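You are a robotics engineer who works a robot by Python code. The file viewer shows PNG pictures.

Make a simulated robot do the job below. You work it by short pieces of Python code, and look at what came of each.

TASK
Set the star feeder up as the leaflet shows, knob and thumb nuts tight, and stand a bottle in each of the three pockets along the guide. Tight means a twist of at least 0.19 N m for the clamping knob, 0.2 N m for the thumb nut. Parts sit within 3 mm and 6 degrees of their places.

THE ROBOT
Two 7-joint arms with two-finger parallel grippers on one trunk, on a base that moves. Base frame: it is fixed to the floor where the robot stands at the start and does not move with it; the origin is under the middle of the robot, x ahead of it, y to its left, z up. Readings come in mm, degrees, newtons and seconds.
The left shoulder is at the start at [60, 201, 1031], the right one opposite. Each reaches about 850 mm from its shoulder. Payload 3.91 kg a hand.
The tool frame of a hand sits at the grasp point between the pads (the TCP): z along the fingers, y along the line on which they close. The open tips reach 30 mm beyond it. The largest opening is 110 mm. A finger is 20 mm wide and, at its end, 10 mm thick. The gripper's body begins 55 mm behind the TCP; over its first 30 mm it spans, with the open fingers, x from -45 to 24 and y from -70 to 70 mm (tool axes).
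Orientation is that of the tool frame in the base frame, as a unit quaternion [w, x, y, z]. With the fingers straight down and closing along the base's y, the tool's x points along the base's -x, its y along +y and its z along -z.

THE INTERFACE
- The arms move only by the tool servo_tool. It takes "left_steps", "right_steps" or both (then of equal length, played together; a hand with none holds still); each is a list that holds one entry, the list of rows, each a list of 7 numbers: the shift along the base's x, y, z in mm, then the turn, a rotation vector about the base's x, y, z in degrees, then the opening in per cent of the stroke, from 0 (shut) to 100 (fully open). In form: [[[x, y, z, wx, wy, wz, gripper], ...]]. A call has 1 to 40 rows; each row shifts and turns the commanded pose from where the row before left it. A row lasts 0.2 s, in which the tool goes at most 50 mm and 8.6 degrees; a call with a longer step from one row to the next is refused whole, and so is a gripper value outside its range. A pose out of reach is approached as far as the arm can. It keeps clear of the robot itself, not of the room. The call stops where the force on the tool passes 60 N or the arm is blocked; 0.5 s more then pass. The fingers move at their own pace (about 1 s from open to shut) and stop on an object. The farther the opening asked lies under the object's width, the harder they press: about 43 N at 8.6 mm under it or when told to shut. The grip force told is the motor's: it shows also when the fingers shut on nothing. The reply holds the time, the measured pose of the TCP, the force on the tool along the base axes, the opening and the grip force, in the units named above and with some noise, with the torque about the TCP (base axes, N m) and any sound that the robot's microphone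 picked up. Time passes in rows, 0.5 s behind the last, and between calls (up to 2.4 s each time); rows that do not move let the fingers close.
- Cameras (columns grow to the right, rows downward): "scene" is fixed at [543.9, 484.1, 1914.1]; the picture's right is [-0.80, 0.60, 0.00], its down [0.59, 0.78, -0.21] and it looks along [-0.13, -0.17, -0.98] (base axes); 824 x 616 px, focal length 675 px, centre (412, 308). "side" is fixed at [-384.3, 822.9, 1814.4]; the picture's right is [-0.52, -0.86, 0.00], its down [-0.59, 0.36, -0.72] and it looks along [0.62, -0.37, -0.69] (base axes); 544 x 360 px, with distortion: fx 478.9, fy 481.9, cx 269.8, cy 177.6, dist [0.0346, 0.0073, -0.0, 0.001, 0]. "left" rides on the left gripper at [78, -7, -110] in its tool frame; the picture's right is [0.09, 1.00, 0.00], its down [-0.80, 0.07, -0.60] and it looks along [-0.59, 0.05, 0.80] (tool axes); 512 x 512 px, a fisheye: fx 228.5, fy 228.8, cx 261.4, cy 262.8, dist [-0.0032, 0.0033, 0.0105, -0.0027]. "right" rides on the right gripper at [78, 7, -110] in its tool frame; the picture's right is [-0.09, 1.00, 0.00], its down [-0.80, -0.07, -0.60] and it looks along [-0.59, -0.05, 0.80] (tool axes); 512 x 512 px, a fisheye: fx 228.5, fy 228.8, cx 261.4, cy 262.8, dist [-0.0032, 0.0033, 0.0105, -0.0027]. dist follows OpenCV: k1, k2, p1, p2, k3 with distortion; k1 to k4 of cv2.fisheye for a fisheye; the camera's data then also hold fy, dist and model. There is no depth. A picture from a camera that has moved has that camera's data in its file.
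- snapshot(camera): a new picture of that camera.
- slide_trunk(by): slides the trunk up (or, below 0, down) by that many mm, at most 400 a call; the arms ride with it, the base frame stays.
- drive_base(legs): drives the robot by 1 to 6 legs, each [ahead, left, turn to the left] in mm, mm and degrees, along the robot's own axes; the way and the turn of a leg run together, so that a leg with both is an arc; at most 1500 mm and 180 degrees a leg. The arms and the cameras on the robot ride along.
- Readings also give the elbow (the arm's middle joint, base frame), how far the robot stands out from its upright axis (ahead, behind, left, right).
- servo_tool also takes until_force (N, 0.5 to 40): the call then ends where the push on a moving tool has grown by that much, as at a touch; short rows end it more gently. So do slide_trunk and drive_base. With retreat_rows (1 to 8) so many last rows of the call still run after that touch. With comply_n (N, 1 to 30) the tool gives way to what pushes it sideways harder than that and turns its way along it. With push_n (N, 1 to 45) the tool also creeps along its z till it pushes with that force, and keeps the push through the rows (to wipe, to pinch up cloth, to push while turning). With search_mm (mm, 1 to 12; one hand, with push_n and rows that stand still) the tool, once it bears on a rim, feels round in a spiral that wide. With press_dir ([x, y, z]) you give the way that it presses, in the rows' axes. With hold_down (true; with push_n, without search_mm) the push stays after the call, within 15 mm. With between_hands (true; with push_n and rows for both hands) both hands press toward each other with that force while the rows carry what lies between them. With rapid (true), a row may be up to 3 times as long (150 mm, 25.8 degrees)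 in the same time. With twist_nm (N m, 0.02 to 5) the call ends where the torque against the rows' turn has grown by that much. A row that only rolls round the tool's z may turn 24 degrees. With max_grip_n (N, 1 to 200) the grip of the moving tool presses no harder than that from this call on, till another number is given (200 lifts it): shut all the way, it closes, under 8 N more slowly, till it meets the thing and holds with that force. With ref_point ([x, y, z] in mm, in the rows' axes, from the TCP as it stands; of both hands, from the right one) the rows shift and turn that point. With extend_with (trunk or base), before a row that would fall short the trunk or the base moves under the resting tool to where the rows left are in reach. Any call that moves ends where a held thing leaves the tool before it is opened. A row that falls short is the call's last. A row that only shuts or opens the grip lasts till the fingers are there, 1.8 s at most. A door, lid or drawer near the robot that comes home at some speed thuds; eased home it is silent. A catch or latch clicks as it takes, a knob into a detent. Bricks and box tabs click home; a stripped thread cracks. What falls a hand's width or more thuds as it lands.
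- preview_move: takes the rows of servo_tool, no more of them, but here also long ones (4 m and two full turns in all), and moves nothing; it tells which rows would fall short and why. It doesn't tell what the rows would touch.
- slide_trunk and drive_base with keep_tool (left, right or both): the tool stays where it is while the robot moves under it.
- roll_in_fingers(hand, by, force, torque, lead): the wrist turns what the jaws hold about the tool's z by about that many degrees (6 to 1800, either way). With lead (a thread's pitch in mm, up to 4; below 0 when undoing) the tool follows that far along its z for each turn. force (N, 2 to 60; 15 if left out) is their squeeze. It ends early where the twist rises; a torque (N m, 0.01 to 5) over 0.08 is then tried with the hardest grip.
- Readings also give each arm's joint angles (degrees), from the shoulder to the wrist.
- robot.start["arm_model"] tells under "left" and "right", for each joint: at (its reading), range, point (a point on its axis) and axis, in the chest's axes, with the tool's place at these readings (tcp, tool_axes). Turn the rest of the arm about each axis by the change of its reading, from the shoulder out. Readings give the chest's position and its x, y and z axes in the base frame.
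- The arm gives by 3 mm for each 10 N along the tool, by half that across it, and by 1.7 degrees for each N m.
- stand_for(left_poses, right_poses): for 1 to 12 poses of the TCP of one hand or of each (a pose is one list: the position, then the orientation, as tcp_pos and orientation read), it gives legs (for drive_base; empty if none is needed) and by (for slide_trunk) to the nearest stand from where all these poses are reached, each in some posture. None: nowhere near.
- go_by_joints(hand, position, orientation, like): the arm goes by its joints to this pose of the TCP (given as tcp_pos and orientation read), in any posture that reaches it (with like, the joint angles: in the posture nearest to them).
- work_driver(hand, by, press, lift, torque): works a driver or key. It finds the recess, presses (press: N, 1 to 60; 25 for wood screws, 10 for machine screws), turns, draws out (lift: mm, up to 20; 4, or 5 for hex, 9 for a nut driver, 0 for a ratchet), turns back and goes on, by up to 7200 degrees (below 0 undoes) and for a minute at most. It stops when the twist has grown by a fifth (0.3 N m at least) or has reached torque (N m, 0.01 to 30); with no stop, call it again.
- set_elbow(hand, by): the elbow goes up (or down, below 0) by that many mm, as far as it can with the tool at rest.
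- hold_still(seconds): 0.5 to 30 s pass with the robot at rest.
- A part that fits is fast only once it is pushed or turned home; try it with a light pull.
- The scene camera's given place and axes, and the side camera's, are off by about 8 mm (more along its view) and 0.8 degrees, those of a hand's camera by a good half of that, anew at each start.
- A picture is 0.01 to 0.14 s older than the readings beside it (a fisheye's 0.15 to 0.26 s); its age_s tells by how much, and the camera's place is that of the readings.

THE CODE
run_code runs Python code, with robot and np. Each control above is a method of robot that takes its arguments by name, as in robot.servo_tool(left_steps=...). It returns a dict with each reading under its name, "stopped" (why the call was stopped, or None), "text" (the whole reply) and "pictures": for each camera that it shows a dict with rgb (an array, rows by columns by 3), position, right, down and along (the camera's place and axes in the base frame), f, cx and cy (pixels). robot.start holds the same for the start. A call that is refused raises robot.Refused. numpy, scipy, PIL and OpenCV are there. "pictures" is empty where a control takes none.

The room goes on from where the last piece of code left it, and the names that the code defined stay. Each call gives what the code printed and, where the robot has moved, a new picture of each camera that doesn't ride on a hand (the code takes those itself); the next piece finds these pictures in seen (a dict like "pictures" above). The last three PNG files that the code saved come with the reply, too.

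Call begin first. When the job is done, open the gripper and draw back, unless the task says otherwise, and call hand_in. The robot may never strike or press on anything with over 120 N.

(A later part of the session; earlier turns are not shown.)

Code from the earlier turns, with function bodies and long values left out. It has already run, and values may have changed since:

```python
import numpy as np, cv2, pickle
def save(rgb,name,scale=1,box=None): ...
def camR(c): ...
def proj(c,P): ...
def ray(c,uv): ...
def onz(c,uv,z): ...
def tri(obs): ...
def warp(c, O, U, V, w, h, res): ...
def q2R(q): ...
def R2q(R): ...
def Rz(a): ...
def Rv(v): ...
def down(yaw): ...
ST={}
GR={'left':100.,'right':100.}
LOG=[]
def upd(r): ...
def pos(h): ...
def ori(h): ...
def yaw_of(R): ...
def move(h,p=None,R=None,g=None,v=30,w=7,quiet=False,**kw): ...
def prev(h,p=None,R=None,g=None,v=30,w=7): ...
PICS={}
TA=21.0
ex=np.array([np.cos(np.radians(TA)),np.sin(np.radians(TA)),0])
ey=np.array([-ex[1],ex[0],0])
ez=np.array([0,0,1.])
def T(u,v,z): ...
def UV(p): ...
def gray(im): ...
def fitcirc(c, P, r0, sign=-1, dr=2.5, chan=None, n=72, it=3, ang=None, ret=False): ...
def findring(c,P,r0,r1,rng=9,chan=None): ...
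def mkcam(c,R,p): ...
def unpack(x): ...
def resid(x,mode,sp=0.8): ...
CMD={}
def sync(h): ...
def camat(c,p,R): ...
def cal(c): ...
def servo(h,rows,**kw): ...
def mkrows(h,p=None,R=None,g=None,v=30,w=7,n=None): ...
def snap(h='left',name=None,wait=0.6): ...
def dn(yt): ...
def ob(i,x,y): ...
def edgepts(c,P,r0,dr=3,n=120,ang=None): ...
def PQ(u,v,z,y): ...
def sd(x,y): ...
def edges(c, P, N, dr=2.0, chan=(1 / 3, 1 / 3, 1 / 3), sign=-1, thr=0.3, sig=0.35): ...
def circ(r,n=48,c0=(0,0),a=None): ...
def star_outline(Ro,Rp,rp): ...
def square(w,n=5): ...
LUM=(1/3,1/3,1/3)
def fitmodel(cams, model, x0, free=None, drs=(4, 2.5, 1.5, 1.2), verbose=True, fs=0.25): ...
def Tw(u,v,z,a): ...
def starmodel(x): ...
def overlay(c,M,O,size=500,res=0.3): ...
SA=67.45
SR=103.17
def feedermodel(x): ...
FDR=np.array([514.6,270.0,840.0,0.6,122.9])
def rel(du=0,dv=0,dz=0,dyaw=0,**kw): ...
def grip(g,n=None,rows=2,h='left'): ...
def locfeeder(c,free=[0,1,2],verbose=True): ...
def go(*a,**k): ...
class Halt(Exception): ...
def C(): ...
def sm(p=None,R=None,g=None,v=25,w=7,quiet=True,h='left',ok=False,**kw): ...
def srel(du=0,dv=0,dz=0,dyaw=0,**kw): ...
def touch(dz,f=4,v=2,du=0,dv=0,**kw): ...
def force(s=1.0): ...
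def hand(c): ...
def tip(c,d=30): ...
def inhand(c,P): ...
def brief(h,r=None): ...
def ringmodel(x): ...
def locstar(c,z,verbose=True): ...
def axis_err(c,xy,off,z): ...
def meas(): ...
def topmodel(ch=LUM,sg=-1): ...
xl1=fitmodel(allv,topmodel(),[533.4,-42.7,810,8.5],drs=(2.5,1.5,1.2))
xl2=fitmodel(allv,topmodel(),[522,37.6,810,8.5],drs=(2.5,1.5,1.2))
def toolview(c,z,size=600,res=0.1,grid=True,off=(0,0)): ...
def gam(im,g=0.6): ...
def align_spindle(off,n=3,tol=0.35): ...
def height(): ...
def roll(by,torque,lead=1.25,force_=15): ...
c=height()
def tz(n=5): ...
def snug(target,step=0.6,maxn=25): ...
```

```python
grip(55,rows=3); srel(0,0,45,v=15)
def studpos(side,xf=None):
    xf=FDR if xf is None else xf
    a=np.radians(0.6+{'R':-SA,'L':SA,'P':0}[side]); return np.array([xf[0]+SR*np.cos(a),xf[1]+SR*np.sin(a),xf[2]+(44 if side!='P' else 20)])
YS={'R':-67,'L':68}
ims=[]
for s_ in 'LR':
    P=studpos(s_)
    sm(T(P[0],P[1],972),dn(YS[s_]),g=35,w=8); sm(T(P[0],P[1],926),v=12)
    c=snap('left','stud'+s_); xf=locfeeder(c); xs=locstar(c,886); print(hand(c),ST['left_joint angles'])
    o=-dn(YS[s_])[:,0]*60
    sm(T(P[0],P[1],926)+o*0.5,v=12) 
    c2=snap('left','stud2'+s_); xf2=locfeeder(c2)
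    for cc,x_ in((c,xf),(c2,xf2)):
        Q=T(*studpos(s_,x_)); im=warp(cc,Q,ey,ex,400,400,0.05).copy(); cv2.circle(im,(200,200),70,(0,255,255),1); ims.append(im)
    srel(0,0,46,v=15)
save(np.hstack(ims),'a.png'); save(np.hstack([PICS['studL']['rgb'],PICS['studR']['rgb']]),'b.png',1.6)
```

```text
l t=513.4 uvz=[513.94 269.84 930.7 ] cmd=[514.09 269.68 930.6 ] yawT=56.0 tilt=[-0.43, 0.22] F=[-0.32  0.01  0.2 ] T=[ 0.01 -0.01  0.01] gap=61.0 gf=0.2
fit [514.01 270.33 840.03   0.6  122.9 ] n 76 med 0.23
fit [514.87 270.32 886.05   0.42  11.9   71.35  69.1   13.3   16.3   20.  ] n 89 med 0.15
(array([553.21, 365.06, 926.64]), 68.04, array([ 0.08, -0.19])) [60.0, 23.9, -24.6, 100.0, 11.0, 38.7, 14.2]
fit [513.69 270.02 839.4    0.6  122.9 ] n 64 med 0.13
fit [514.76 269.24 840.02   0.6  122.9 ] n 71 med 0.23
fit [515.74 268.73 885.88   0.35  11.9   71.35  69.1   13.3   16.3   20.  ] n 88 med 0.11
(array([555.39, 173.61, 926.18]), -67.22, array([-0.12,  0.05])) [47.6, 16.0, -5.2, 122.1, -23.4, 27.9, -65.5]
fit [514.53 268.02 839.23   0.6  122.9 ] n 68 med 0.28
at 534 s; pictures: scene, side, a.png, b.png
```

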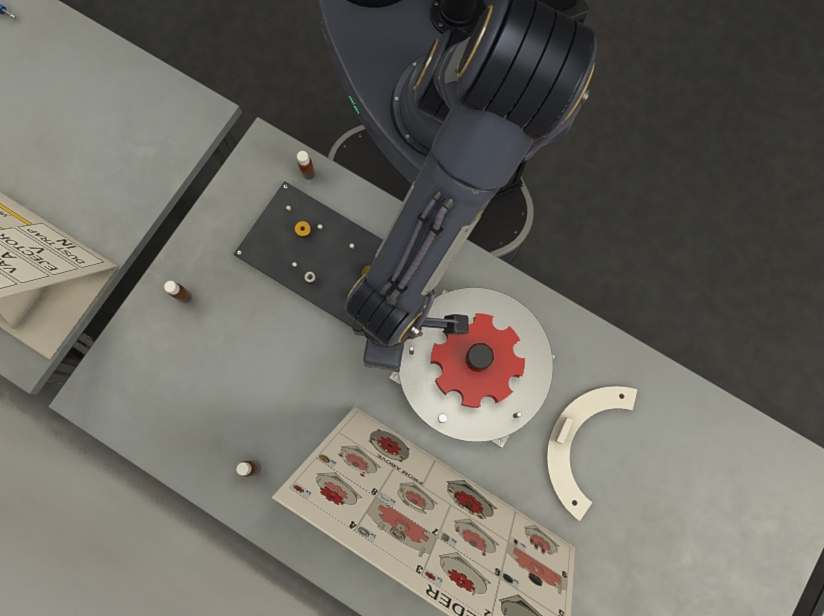

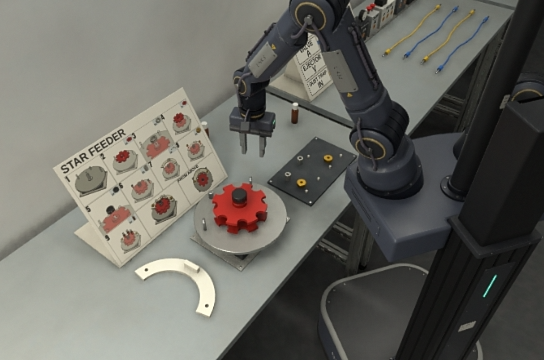

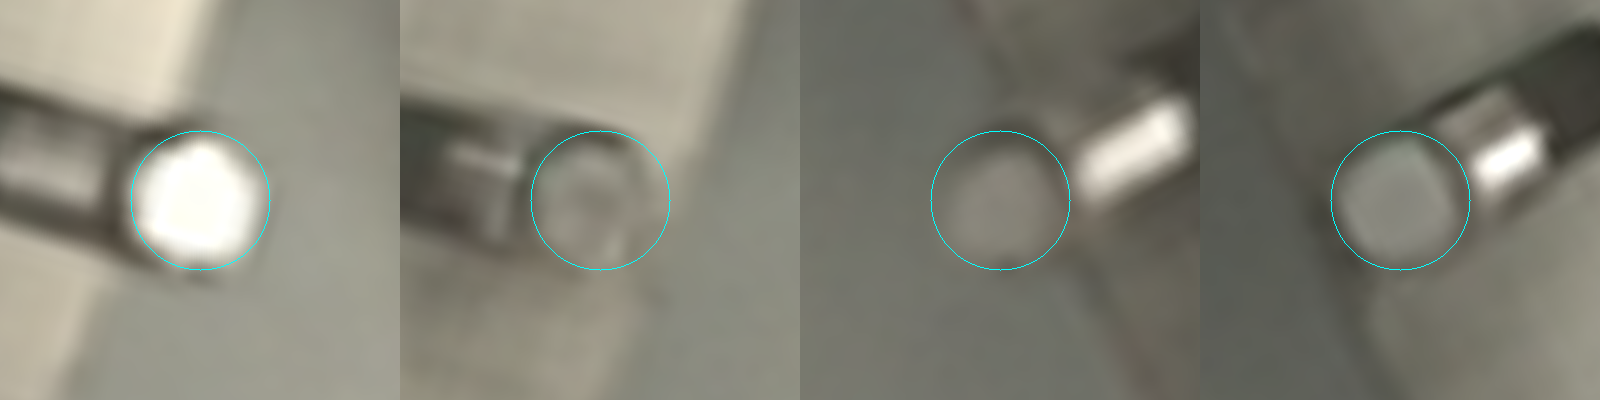

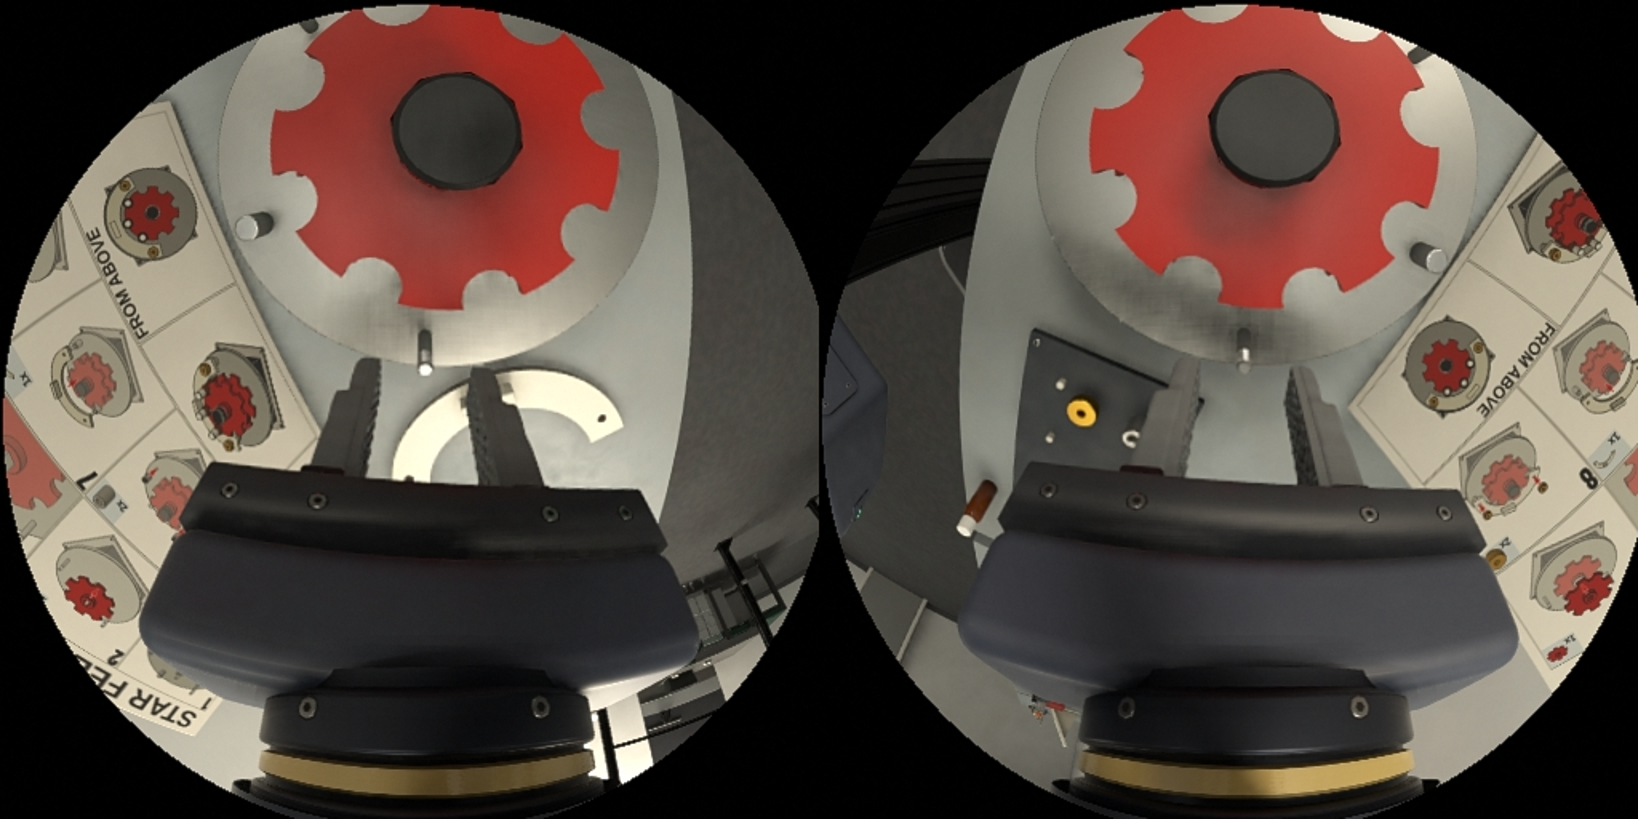

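```python
def pick_round(x0,yaw,g,ztip,ch=LUM,name='p',drs=(2.5,1.5,1.2),n=200):
    sm(T(x0[0],x0[1],C()[2] if C()[2]<900 else 900),dn(yaw),g=g); sm(T(x0[0],x0[1],x0[2]+38),v=14)
    for it in range(2):
        c=snap('left'); x=fitmodel([c],topmodel(ch),x0,free=[0,1,3],drs=(4,)+drs); d=x[:2]-tip(c)[:2]; print(hand(c),d,ST['left_joint angles'])
        srel(d[0],d[1],0)
        touch((ztip-tip(c)[2])*(0.6 if it==0 else 1),f=3,v=2.5)
    c=snap('left'); x=fitmodel([c],topmodel(ch),x0,free=[0,1,3],drs=drs); d=x[:2]-tip(c)[:2]; print(hand(c),d)
    if np.linalg.norm(d)>0.4: srel(d[0],d[1],0)
    grip(0,n,rows=4); c0=snap('left'); zt=hand(c0)[0][2]-x0[2]
    srel(0,0,28,v=6); force(0.6)
    c=snap('left',name); x=fitmodel([c],topmodel(ch),list(tip(c,zt))+[x0[3]],free=[0,1,3],drs=drs); off=inhand(c,x[:3]); print('top in hand',off)
    im=gam(toolview(c,zt,600,0.07),0.7); cv2.circle(im,(int(300+off[1]/.07),int(300-off[0]/.07)),int(x[3]/.07),(0,255,255),1)
    save(np.hstack([im,cv2.resize(c['rgb'],(600,600))]),'a.png')
    return off
sm(T(540,80,965),dn(-20))
offS=pick_round(xl2,-20,32,793,name='sl2held')
```

```text
fit [522.05  39.96 808.95   8.96] n 48 med 0.15
(array([522.9 ,  38.27, 847.01]), -19.94, array([0.  , 0.22])) [-0.85  1.58] [13.0, 37.6, -21.0, 129.7, -46.6, 6.9, 31.9]
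l t=543.5 uvz=[522.76  39.16 831.6 ] cmd=[521.84  39.68 832.54] yawT=-20.0 tilt=[-0.07, 0.15] F=[ 0.22  0.56 -0.1 ] T=[0.   0.01 0.02] gap=34.5 gf=0.0
fit [522.21  39.01 808.95   8.93] n 48 med 0.15
(array([522.09,  39.63, 831.95]), -19.97, array([0.06, 0.19])) [ 0.08 -0.72] [12.0, 41.1, -23.6, 129.1, -46.9, 3.2, 32.5]
l t=545.7 uvz=[523.5   38.02 822.6 ] cmd=[521.92  38.96 823.59] yawT=-20.0 tilt=[0.08, 0.21] F=[-0.29  0.65  0.5 ] T=[ 0.01  0.02 -0.02] gap=34.5 gf=0.1
fit [522.97  38.62 808.95   8.89] n 48 med 0.12
(array([523.4 ,  37.91, 822.97]), -20.01, array([0.08, 0.18])) [-0.47  0.62]
l t=548.3 uvz=[522.18  37.67 822.9 ] cmd=[521.45  39.57 823.59] yawT=-20.0 tilt=[-0.03, 0.25] F=[-0.57  0.75 -0.4 ] T=[ 0.    0.01 -0.01] gap=16.9 gf=43.2
  mean F [ 0.03 -0.01 -0.13] T [ 0.01  0.01 -0.02] z 851.5 gap 16.9
fit [521.66  39.49 837.13   9.09] n 36 med 0.35
top in hand [-0.09 -0.41 14.11]
at 552 s; pictures: scene, side, a.png
```

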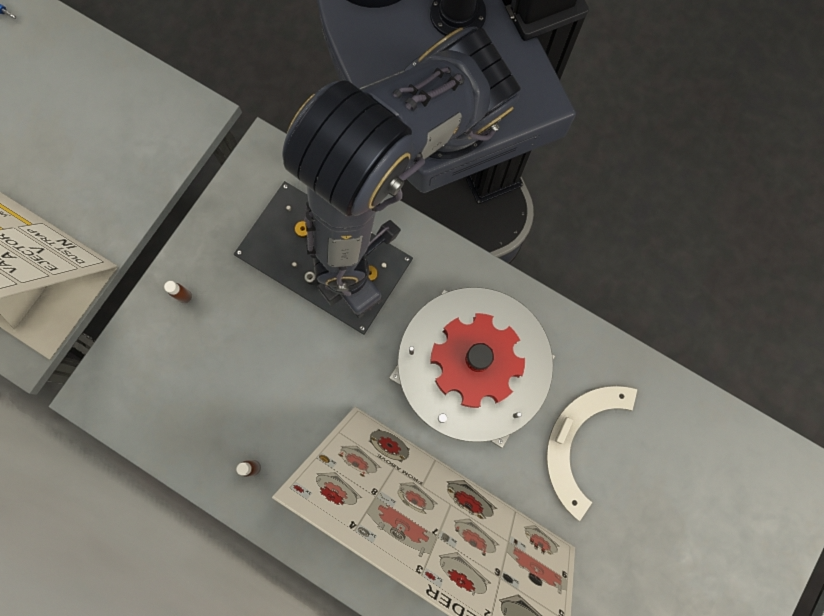

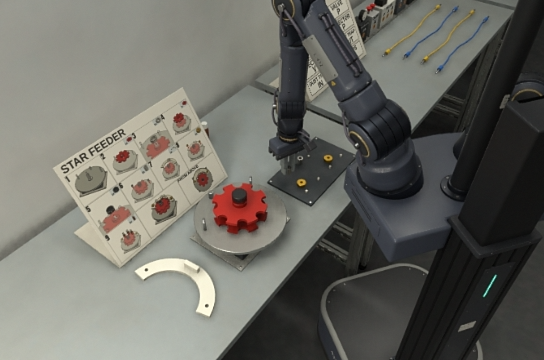

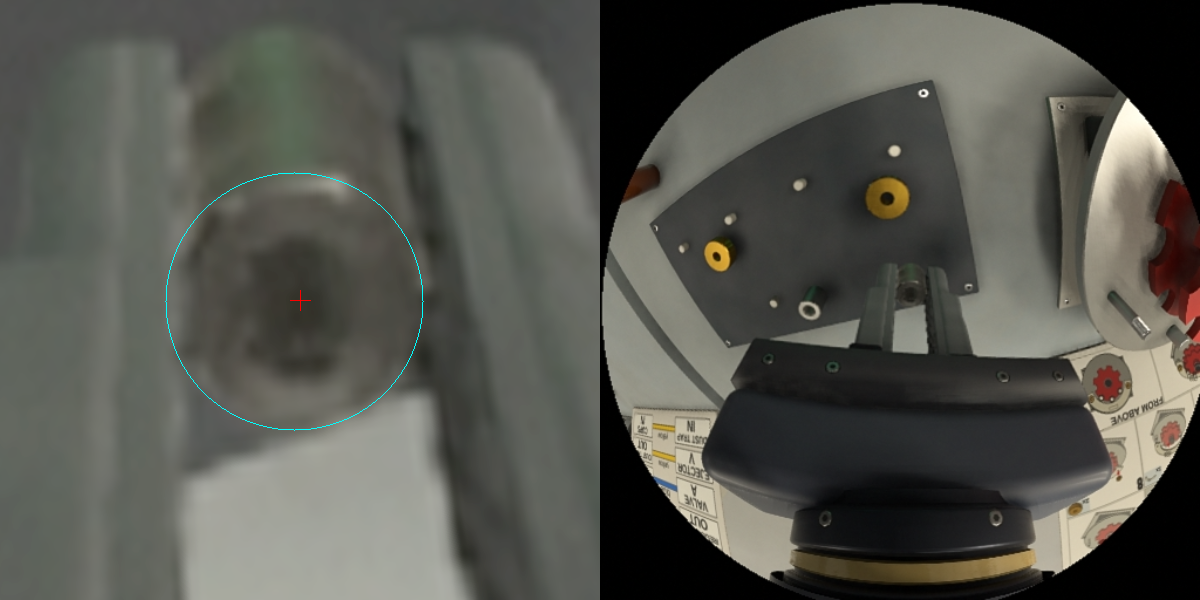

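```python
def align_stud(side,off,n=4,tol=0.3):
    for i in range(n):
        c=snap('left'); xf=locfeeder(c,verbose=False); P=studpos(side,xf)
        d=axis_err(c,P,off,0); gap=UV(c['hp']+c['hR']@np.array(off))[2]-P[2]; print('xf',xf[:3],hand(c),'err',d,'gap',round(gap,1))
        if np.linalg.norm(d)<tol or i==n-1: break
        srel(d[0],d[1],0)
    return c,gap
def to_stud(side,off,yaw=None):
    P=studpos(side); yaw=YS[side] if yaw is None else yaw
    sm(CMD['left'][0]*[1,1,0]+T(10,10,900),v=16)
    sm(T(560,110,968 if side=='L' else 935),dn(0 if side=='L' else yaw),v=18,w=6)
    sm(T(P[0],P[1],968 if side=='L' else 935),dn(yaw),v=18,w=6)
    sm(T(P[0],P[1],884+off[2]+7),v=12)
    c,gap=align_stud(side,off,2); touch(-(gap-2.5),f=3,v=1.5)
    return align_stud(side,off,5)
SOFF=[0,0.1,34]
c,gap=to_stud('L',SOFF)
r=touch(-14,f=3,v=0.7); force()
c=snap('left'); print(hand(c)); save(c['rgb'],'a.png',2)
```

```text
xf [513.7  270.56 839.59] (array([554.5 , 365.57, 924.11]), 67.9, array([-0.01, -0.06])) err [-2.13  0.69] gap 6.5
xf [514.08 268.98 839.09] (array([552.04, 365.31, 924.34]), 67.94, array([ 0.05, -0.11])) err [ 0.67 -0.62] gap 7.3
l t=565.4 uvz=[552.72 366.68 920.4 ] cmd=[551.03 366.38 920.24] yawT=67.9 tilt=[-0.06, -0.15] F=[-0.09  0.04  0.1 ] T=[-0.01  0.03 -0.01] gap=16.9 gf=43.2
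xf [513.14 270.04 839.91] (array([551.32, 366.12, 920.06]), 67.89, array([-0.06, -0.13])) err [ 0.51 -0.35] gap 2.1
xf [515.03 269.37 840.69] (array([553.21, 365.24, 921.05]), 67.9, array([-0.05, -0.07])) err [ 0.5  -0.18] gap 2.4
xf [514.07 270.25 840.29] (array([553.16, 365.41, 921.12]), 67.91, array([ 0.01, -0.05])) err [-0.44  0.52] gap 2.8
xf [513.43 270.08 840.19] (array([551.37, 366.09, 920.38]), 67.88, array([ 0.05, -0.12])) err [ 0.69 -0.29] gap 2.2
xf [513.59 270.03 840.17] (array([552.83, 364.98, 920.66]), 67.92, array([ 0.01, -0.07])) err [-0.59  0.75] gap 2.5
l t=574.2 uvz=[553.39 365.35 906.3 ] cmd=[552.29 366.09 906.24] yawT=67.9 tilt=[0.05, -0.11] F=[ 0.53 -0.85  0.7 ] T=[0.   0.   0.02] gap=16.9 gf=43.2
  mean F [ 0.28 -0.63 -0.17] T [ 0.03 -0.03  0.  ] z 906.3 gap 16.9
(array([553.23, 365.75, 906.27]), 67.88, array([ 0.06, -0.13]))
at 576 s; pictures: scene, side, a.png
```

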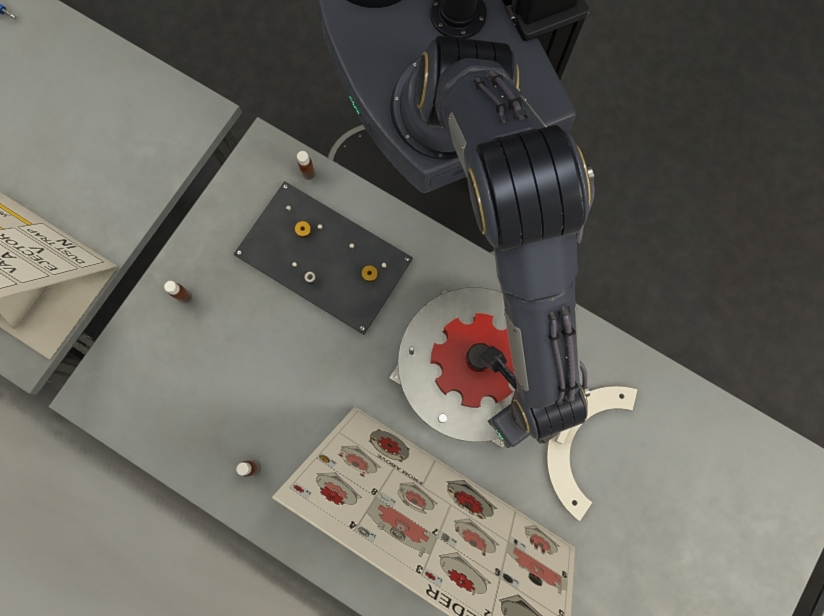

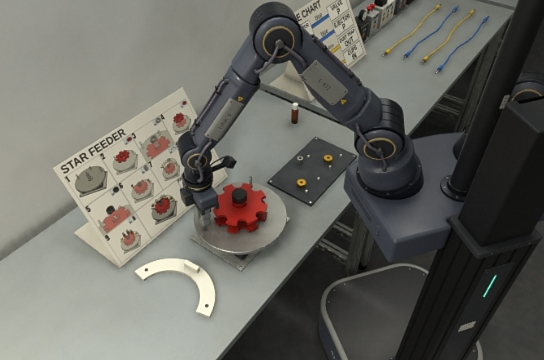

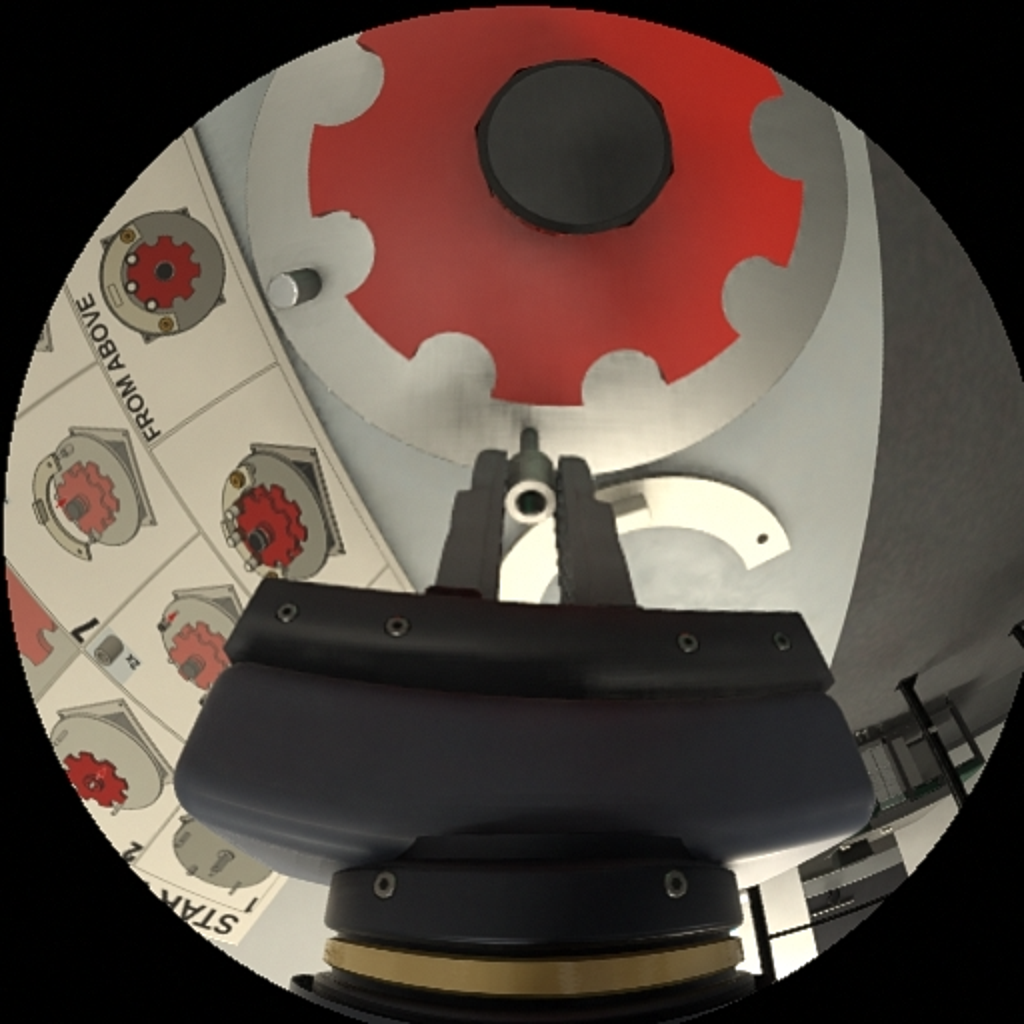

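```python
r=touch(-38,f=5,v=1.8); force(0.6)
assert pos('left')[2]<877
grip(28,rows=3); srel(0,0,50,v=12)
c=snap('left','slLdone'); save(c['rgb'],'b.png',2)
srel(0,0,44,v=20); sm(T(550,80,968),dn(-20))
offS=pick_round(xl1,-20,32,793,name='sl1held')
```

```text
l t=580.3 uvz=[554.07 365.73 875.4 ] cmd=[554.07 365.73 875.4 ] yawT=67.9 tilt=[-0.06, -0.15] F=[-1.55 -0.69  1.7 ] T=[-0.    0.04 -0.02] gap=16.9 gf=43.4 | stopped in row 20 (left hand): the force on the tool changed by as much as was asked; the commanded pose now lies on the row's line, as far along as the tool got
  mean F [-1.7  -0.82  1.77] T [-0.05  0.05  0.02] z 875.4 gap 16.9
l t=582.1 uvz=[552.75 365.92 876.  ] cmd=[554.07 365.73 875.4 ] yawT=67.9 tilt=[-0.06, -0.15] F=[-0.04  0.45 -0.5 ] T=[ 0.    0.01 -0.02] gap=30.8 gf=0.0
fit [534.14 -42.27 808.91   8.75] n 48 med 0.12
(array([532.78, -42.71, 846.05]), -19.88, array([ 0.29, -0.06])) [1.21 0.48] [4.4, 42.2, -14.3, 124.2, -47.6, 13.2, 46.4]
l t=597.1 uvz=[535.81 -43.19 833.7 ] cmd=[535.31 -42.87 833.08] yawT=-19.9 tilt=[0.36, -0.01] F=[-0.5   0.09 -0.4 ] T=[-0.01  0.    0.01] gap=34.8 gf=0.0
fit [534.7  -43.46 808.91   9.  ] n 48 med 0.13
(array([535.79, -42.95, 833.55]), -19.87, array([ 0.28, -0.06])) [-1.24 -0.48] [4.2, 44.9, -15.7, 123.1, -48.1, 11.1, 46.9]
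l t=599.7 uvz=[532.98 -43.6  822.4 ] cmd=[534.07 -43.35 822.53] yawT=-19.9 tilt=[0.36, -0.01] F=[-0.97  0.27 -1.2 ] T=[-0.    0.02  0.  ] gap=34.8 gf=0.0
fit [533.69 -43.2  808.91   8.84] n 48 med 0.19
(array([532.68, -43.59, 822.91]), -19.87, array([ 0.3 , -0.08])) [0.86 0.44]
l t=602.3 uvz=[534.17 -42.99 823.6 ] cmd=[534.93 -42.91 822.53] yawT=-19.9 tilt=[0.36, -0.01] F=[ 0.02  1.17 -0.1 ] T=[ 0.01 -0.04  0.  ] gap=16.5 gf=42.4
  mean F [ 0.07 -0.18 -0.39] T [-0.01  0.01 -0.02] z 851.5 gap 16.5
fit [536.02 -42.83 836.71   9.85] n 30 med 0.17
top in hand [-0.86  0.34 14.75]
at 606 s; pictures: scene, side, b.png, a.png
```

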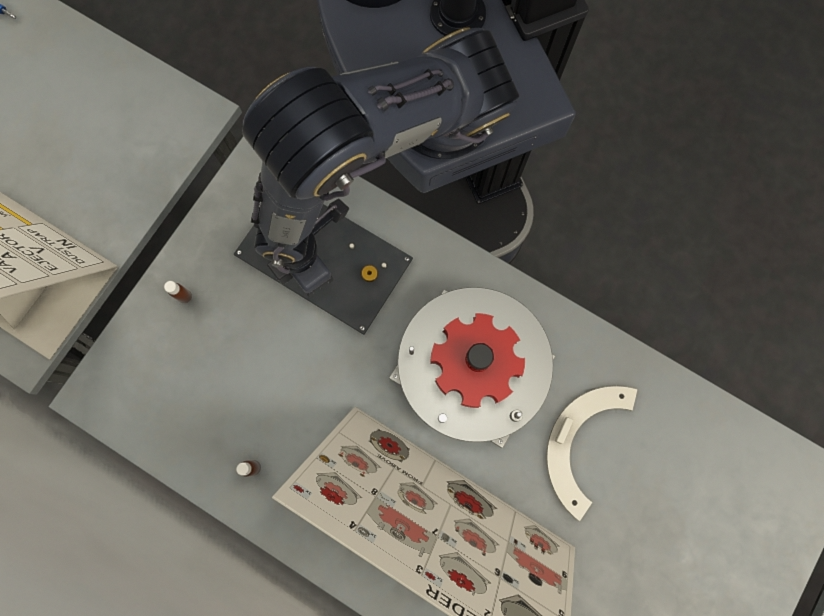

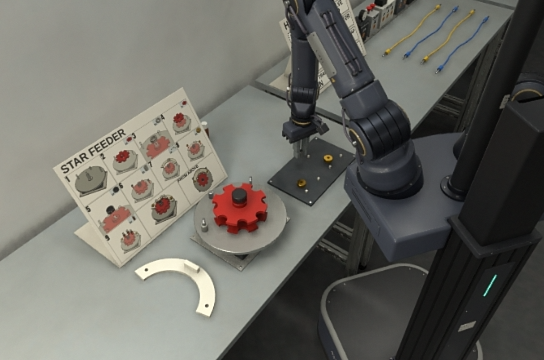

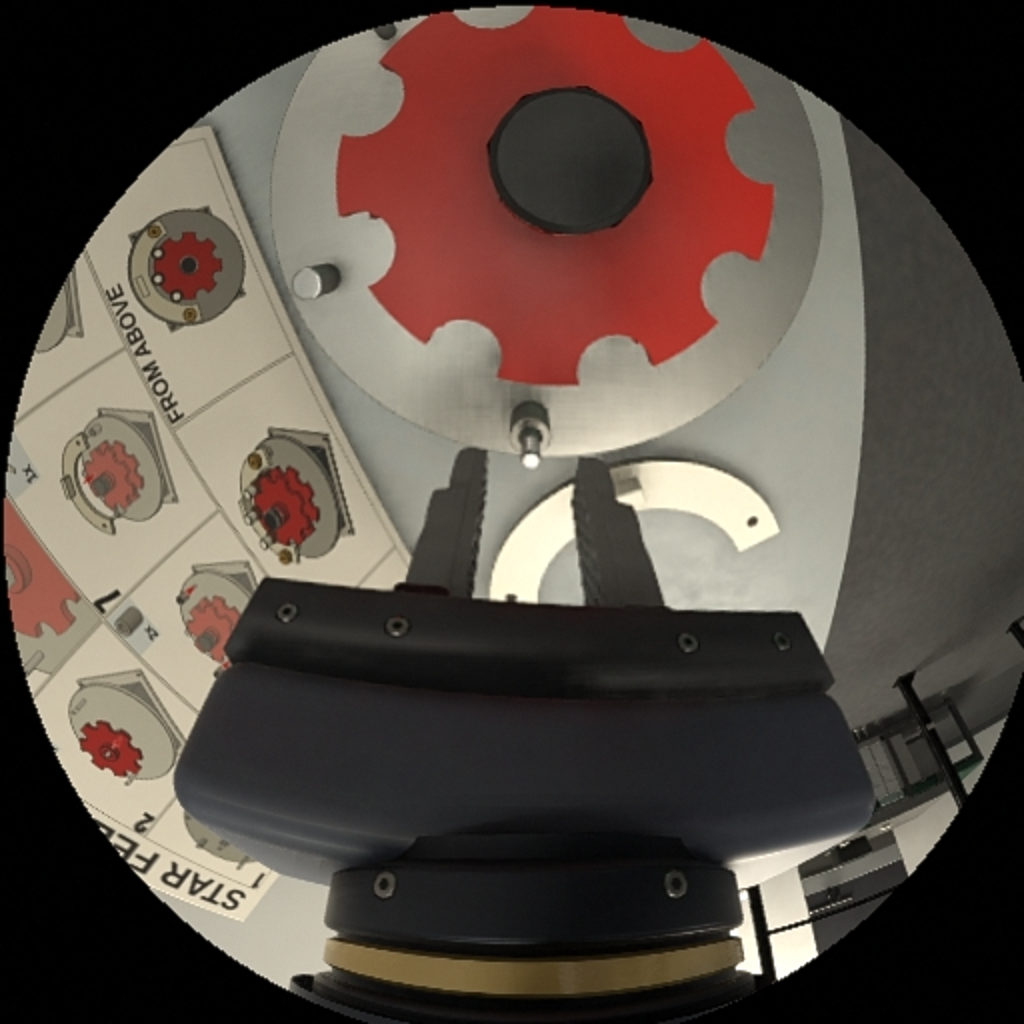

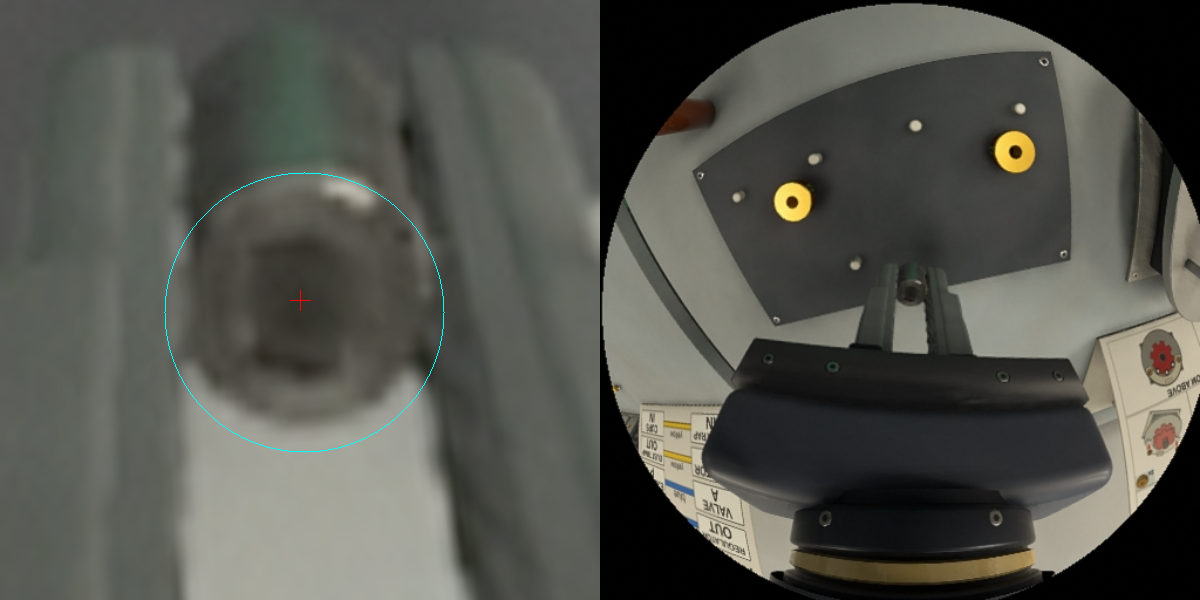

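```python
def align_stud(side,off,n=4,tol=0.35):
    for i in range(n):
        c=snap('left'); xf=locfeeder(c,verbose=False); P=studpos(side,xf)
        d=axis_err(c,P,off,0); gap=UV(c['hp']+c['hR']@np.array(off))[2]-P[2]; print('xf',xf[:3],hand(c),'err',d,'gap',round(gap,1))
        if np.linalg.norm(d)<tol or i==n-1: break
        k=0.85 if np.linalg.norm(d)>1.5 else 0.6
        srel(k*d[0],k*d[1],0)
    return c,gap
SOFF=[0.25,0.1,34.8]
c,gap=to_stud('R',SOFF)
r=touch(-14,f=3,v=0.7); force()
if not r['stopped']:
    r=touch(-38,f=5,v=1.8); force(0.6)
c=snap('left'); print(hand(c)); save(c['rgb'],'a.png',2)
```

```text
xf [514.79 269.44 840.09] (array([555.  , 176.11, 927.27]), -67.05, array([-0.  , -0.11])) err [ 0.36 -1.73] gap 8.4
xf [515.1  270.06 840.78] (array([554.49, 175.68, 927.5 ]), -67.05, array([ 0.09, -0.12])) err [ 1.12 -0.68] gap 7.9
l t=616.2 uvz=[556.56 173.26 920.2 ] cmd=[555.47 173.66 920.38] yawT=-67.1 tilt=[0.0, 0.0] F=[-0.07 -0.19 -0.6 ] T=[-0.04 -0.02 -0.01] gap=16.5 gf=43.2
xf [515.23 269.29 840.56] (array([556.2 , 173.53, 920.98]), -67.05, array([ 0.02, -0.04])) err [-0.42  0.65] gap 1.6
xf [515.13 269.4  840.59] (array([556.2 , 173.53, 920.98]), -67.05, array([ 0.02, -0.04])) err [-0.51  0.77] gap 1.6
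xf [514.74 269.36 839.8 ] (array([555.2 , 175.21, 920.86]), -67.04, array([ 0.02, -0.08])) err [ 0.1  -0.93] gap 2.3
xf [514.74 269.76 840.11] (array([554.88, 174.94, 920.61]), -67.03, array([-0. , -0.1])) err [ 0.44 -0.26] gap 1.7
xf [514.91 269.64 840.02] (array([555.38, 174.8 , 921.15]), -67.03, array([ 0.04, -0.06])) err [ 0.07 -0.26] gap 2.3
l t=625.2 uvz=[556.17 175.33 907.6 ] cmd=[555.23 173.8  906.38] yawT=-67.1 tilt=[0.08, -0.08] F=[ 0.61 -1.2   0.7 ] T=[-0.02 -0.02 -0.03] gap=16.5 gf=43.0
  mean F [ 0.14 -1.    0.36] T [-0.02 -0.    0.  ] z 907.5 gap 16.5
l t=630.9 uvz=[555.82 173.86 875.8 ] cmd=[555.82 173.86 875.8 ] yawT=-67.1 tilt=[0.0, 0.0] F=[ 0.26 -1.28  1.9 ] T=[-0.02 -0.   -0.02] gap=16.5 gf=43.6 | stopped in row 21 (left hand): the force on the tool changed by as much as was asked; the commanded pose now lies on the row's line, as far along as the tool got
  mean F [-0.63  0.19  1.78] T [-0.    0.02 -0.01] z 875.8 gap 16.5
(array([555.69, 173.91, 875.16]), -67.01, array([ 0.02, -0.09]))
at 632 s; pictures: scene, side, a.png
```

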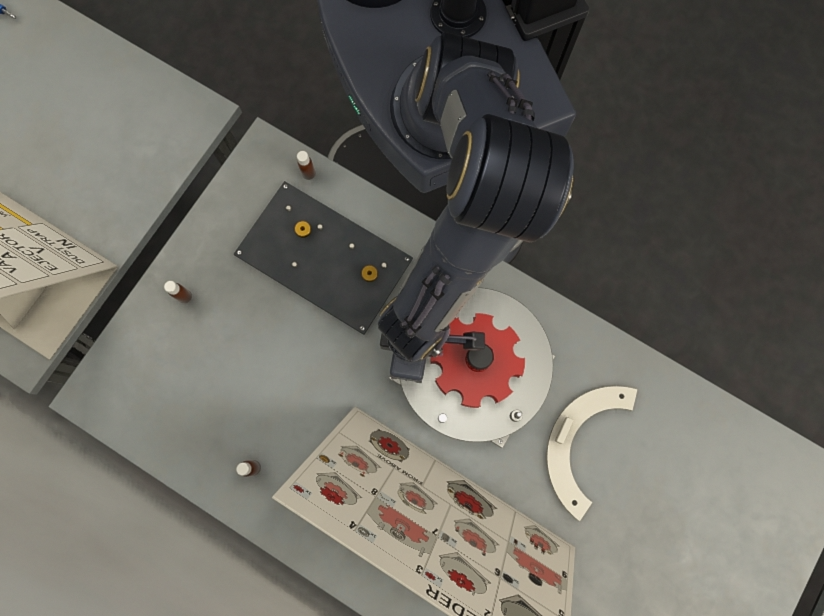

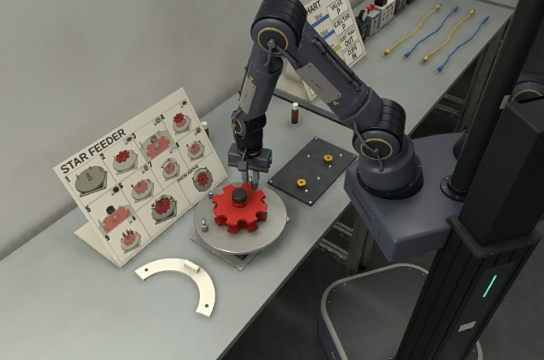

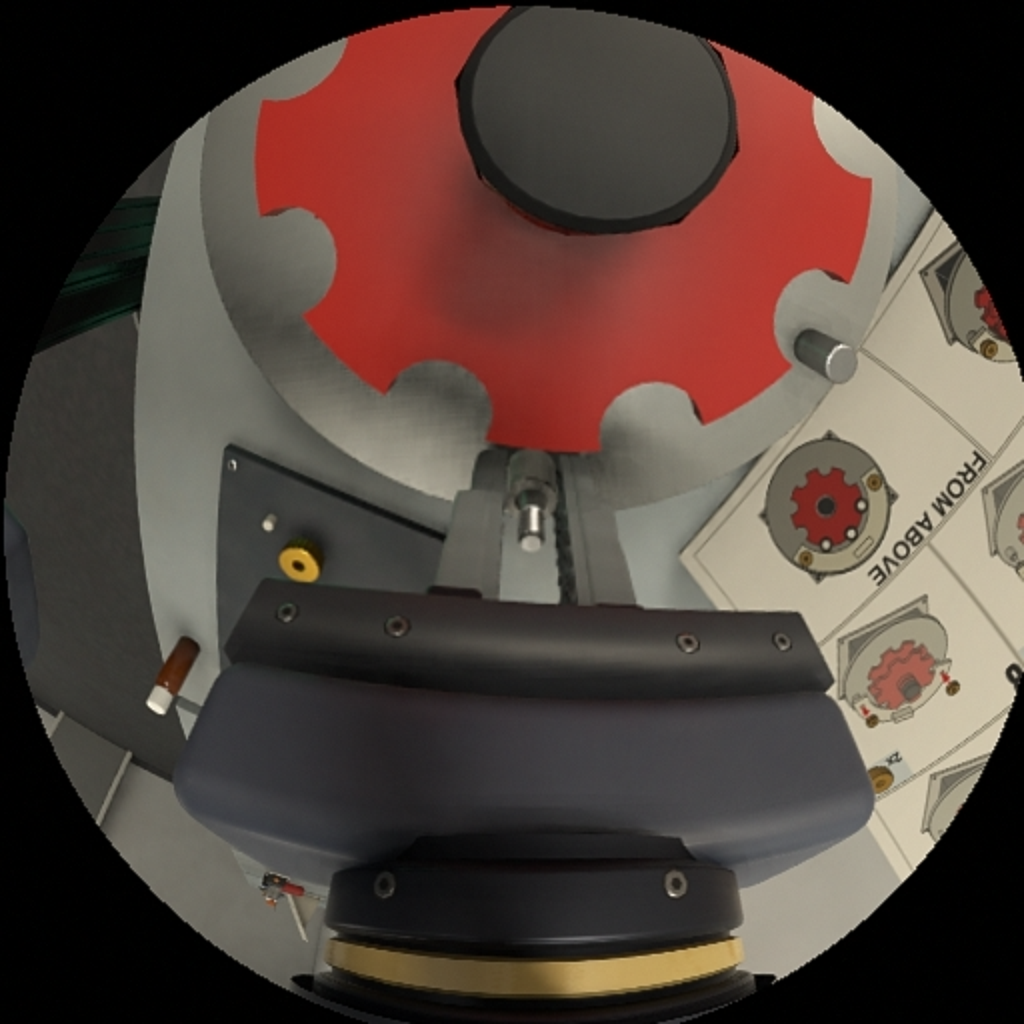

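```python
grip(28,rows=3); srel(0,0,50,v=12); srel(0,0,45,v=20)
for n,p,y in [('u0',T(533,440,970),-85),('u1',T(533,440,915),-85),('u2',T(560,480,915),0),('u3',T(533,560,900),95),('u4',T(533,500,890),-85)]:
    if n=='u4': sm(T(533,530,915),dn(5))
    sm(p,dn(y),g=45,w=8); c=snap('left',n); print(hand(c),ST['left_joint angles'])
ims=[PICS[f'u{i}']['rgb'][:300] for i in range(5)]+[PICS['f5']['rgb'][:300]]
save(np.vstack([np.hstack(ims[i*3:i*3+3]) for i in range(2)]),'b.png',1.25)
ims=[warp(PICS[k],T(530,490,786),ey,ex,400,650,0.4) for k in ['u0','u1','u2','u3','u4']]
save(np.hstack(ims),'a.png')
```

```text
l t=633.2 uvz=[555.73 173.89 876.1 ] cmd=[555.82 173.86 875.8 ] yawT=-67.1 tilt=[0.0, 0.0] F=[-0.73 -0.79 -0.7 ] T=[0.01 0.04 0.  ] gap=30.7 gf=0.0
(array([531.33, 440.14, 969.4 ]), -84.8, array([-0.34, -0.14])) [92.4, 21.8, 5.9, 88.9, -4.3, 49.6, -135.2]
(array([530.53, 439.45, 915.55]), -84.82, array([-0.37, -0.14])) [93.7, 28.2, 7.8, 89.7, -6.9, 42.6, -133.3]
(array([558.51, 481.04, 914.09]), -0.31, array([ 0.09, -0.44])) [81.5, 34.5, -11.2, 76.7, 8.5, 49.7, -59.5]
(array([531.67, 560.14, 899.55]), 94.79, array([-0.28,  0.02])) [81.4, 46.0, -29.4, 60.3, 27.8, 59.4, 19.9]
(array([530.45, 500.06, 889.89]), -84.93, array([-0.11, -0.37])) [97.4, 37.3, 8.0, 76.0, -5.6, 47.3, -139.0]
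at 658 s; pictures: scene, side, b.png, a.png
```

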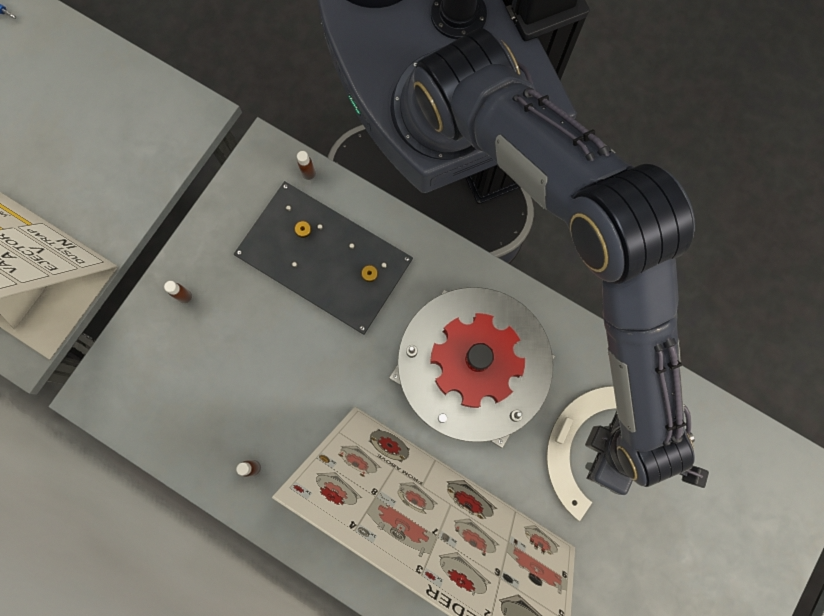

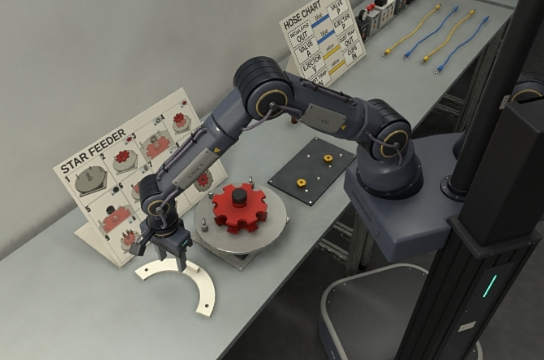

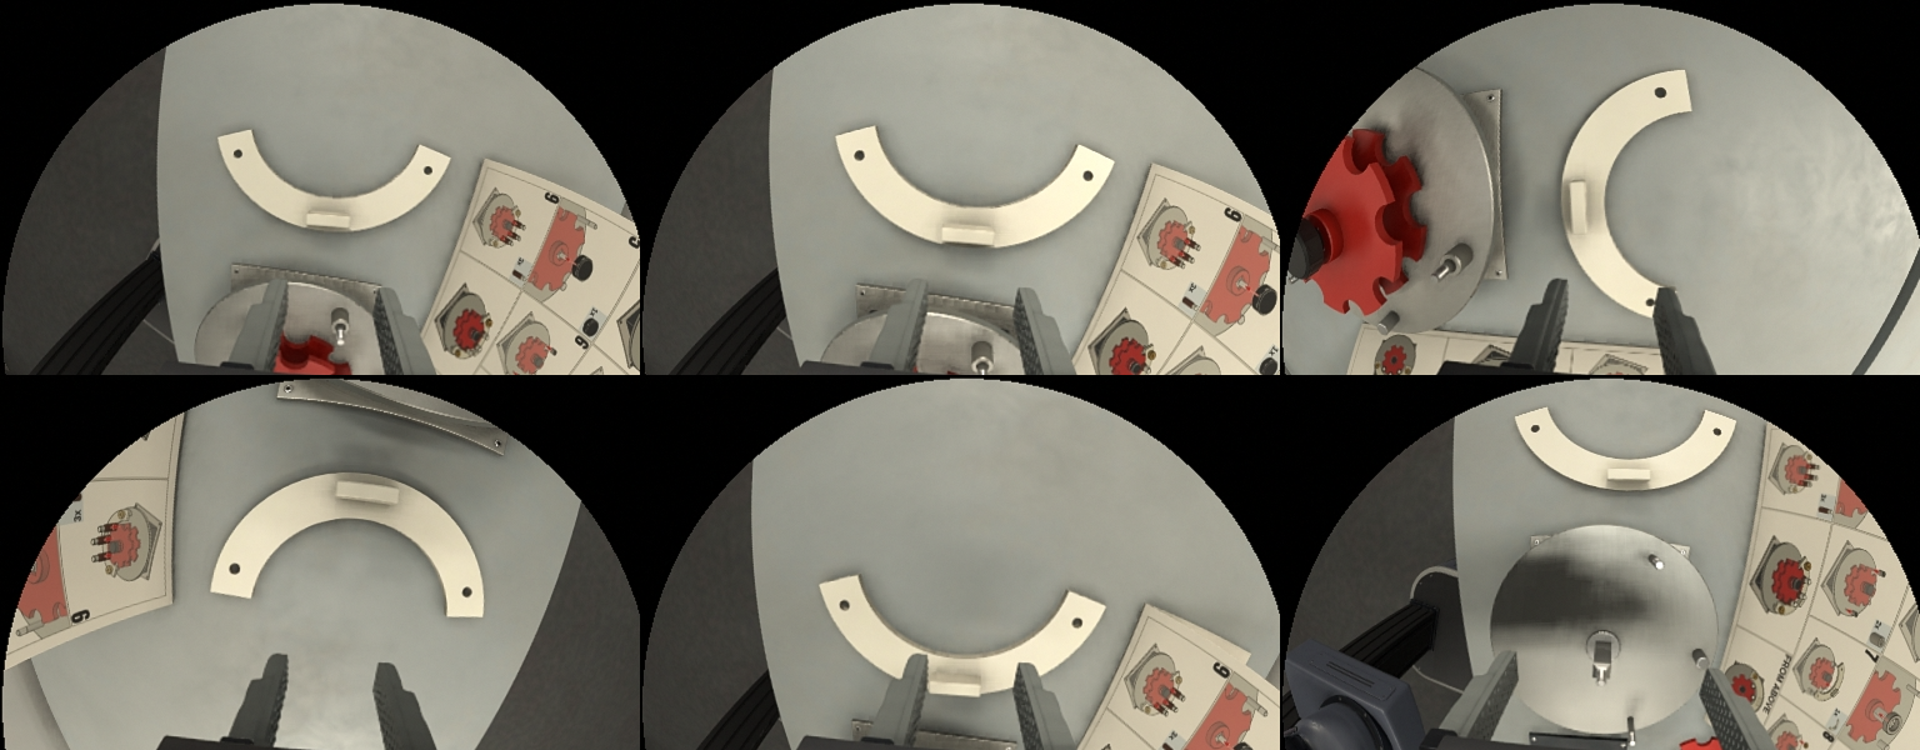

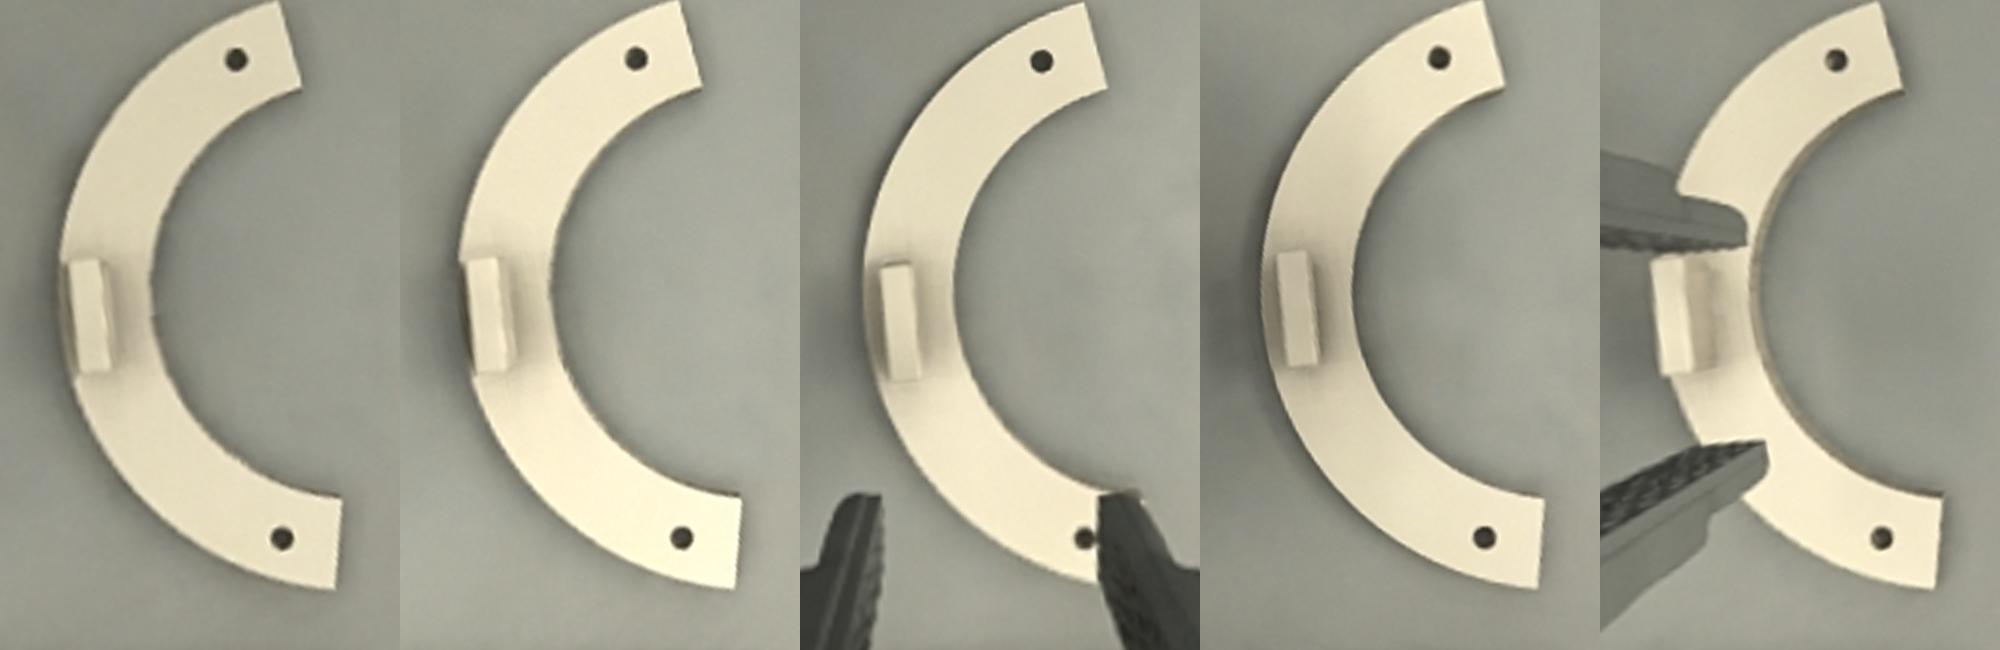

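```python
def guidemodel(x):
    u,v,z,a,ri,ro,rh,ah,rr,ae=x[:10]; f=Tw(u,v,z,a); M=[]
    an=np.concatenate([np.linspace(-76,-18,16),np.linspace(18,76,16)])
    P,N=circ(ro,a=an); M.append(f(P,N)+(LUM,-1,1))
    P,N=circ(ri,a=an); M.append(f(P,-N)+(LUM,-1,1))
    for s in(-1,1):
        P,N=circ(rr,24,c0=rh*np.array([np.cos(np.radians(ah)),s*np.sin(np.radians(ah))])); M.append(f(P,-N)+(LUM,-1,1))
        d=Rz(s*ae); t=np.linspace(ri+4,ro-4,8); M.append(f(np.outer(t,d[:,0]),np.tile(s*d[:,1],(8,1)))+(LUM,-1,1))
    return M
xg=fitmodel([PICS[f'u{i}'] for i in range(5)],guidemodel,[515.8,553,788,-84.5,84,120.5,103.2,67.45,4.6,79],drs=(4,3,2,1.5,1.2))
# handle top corners
def uvpick(k,i,x,y): return (PICS[k],proj(PICS[k],T(530+(y-325)*.4,490+(x-400*i-200)*.4,786)))
for o in ([uvpick('u0',0,69,262),uvpick('u1',1,467,261),uvpick('u2',2,881,267),uvpick('u3',3,1277,254),uvpick('u4',4,1650,259)],
          [uvpick('u0',0,110,369),uvpick('u1',1,508,371),uvpick('u2',2,921,379),uvpick('u3',3,1317,363),uvpick('u4',4,1693,373)]):
    P,e=tri(o); q=Rz(-xg[3])@(UV(P)-xg[:3]); print(UV(P),e,q)
save(np.hstack([overlay(PICS[k],guidemodel(xg),T(530,490,xg[2]),700,0.37) for k in ('u1','u3')]),'a.png')
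```

```text
fit [515.85 553.72 788.81 -84.56  82.52 118.87 102.84  67.31   4.33  79.71] n 349 med 0.3
[505.11 444.04 805.97] [0.7, 0.4, 1.3, 0.7, 0.4] [108.17 -21.08  17.15]
[545.65 458.99 805.71] [0.5, 0.3, 0.7, 0.4, 0.6] [97.13 20.69 16.89]
at 658 s; pictures: a.png
```

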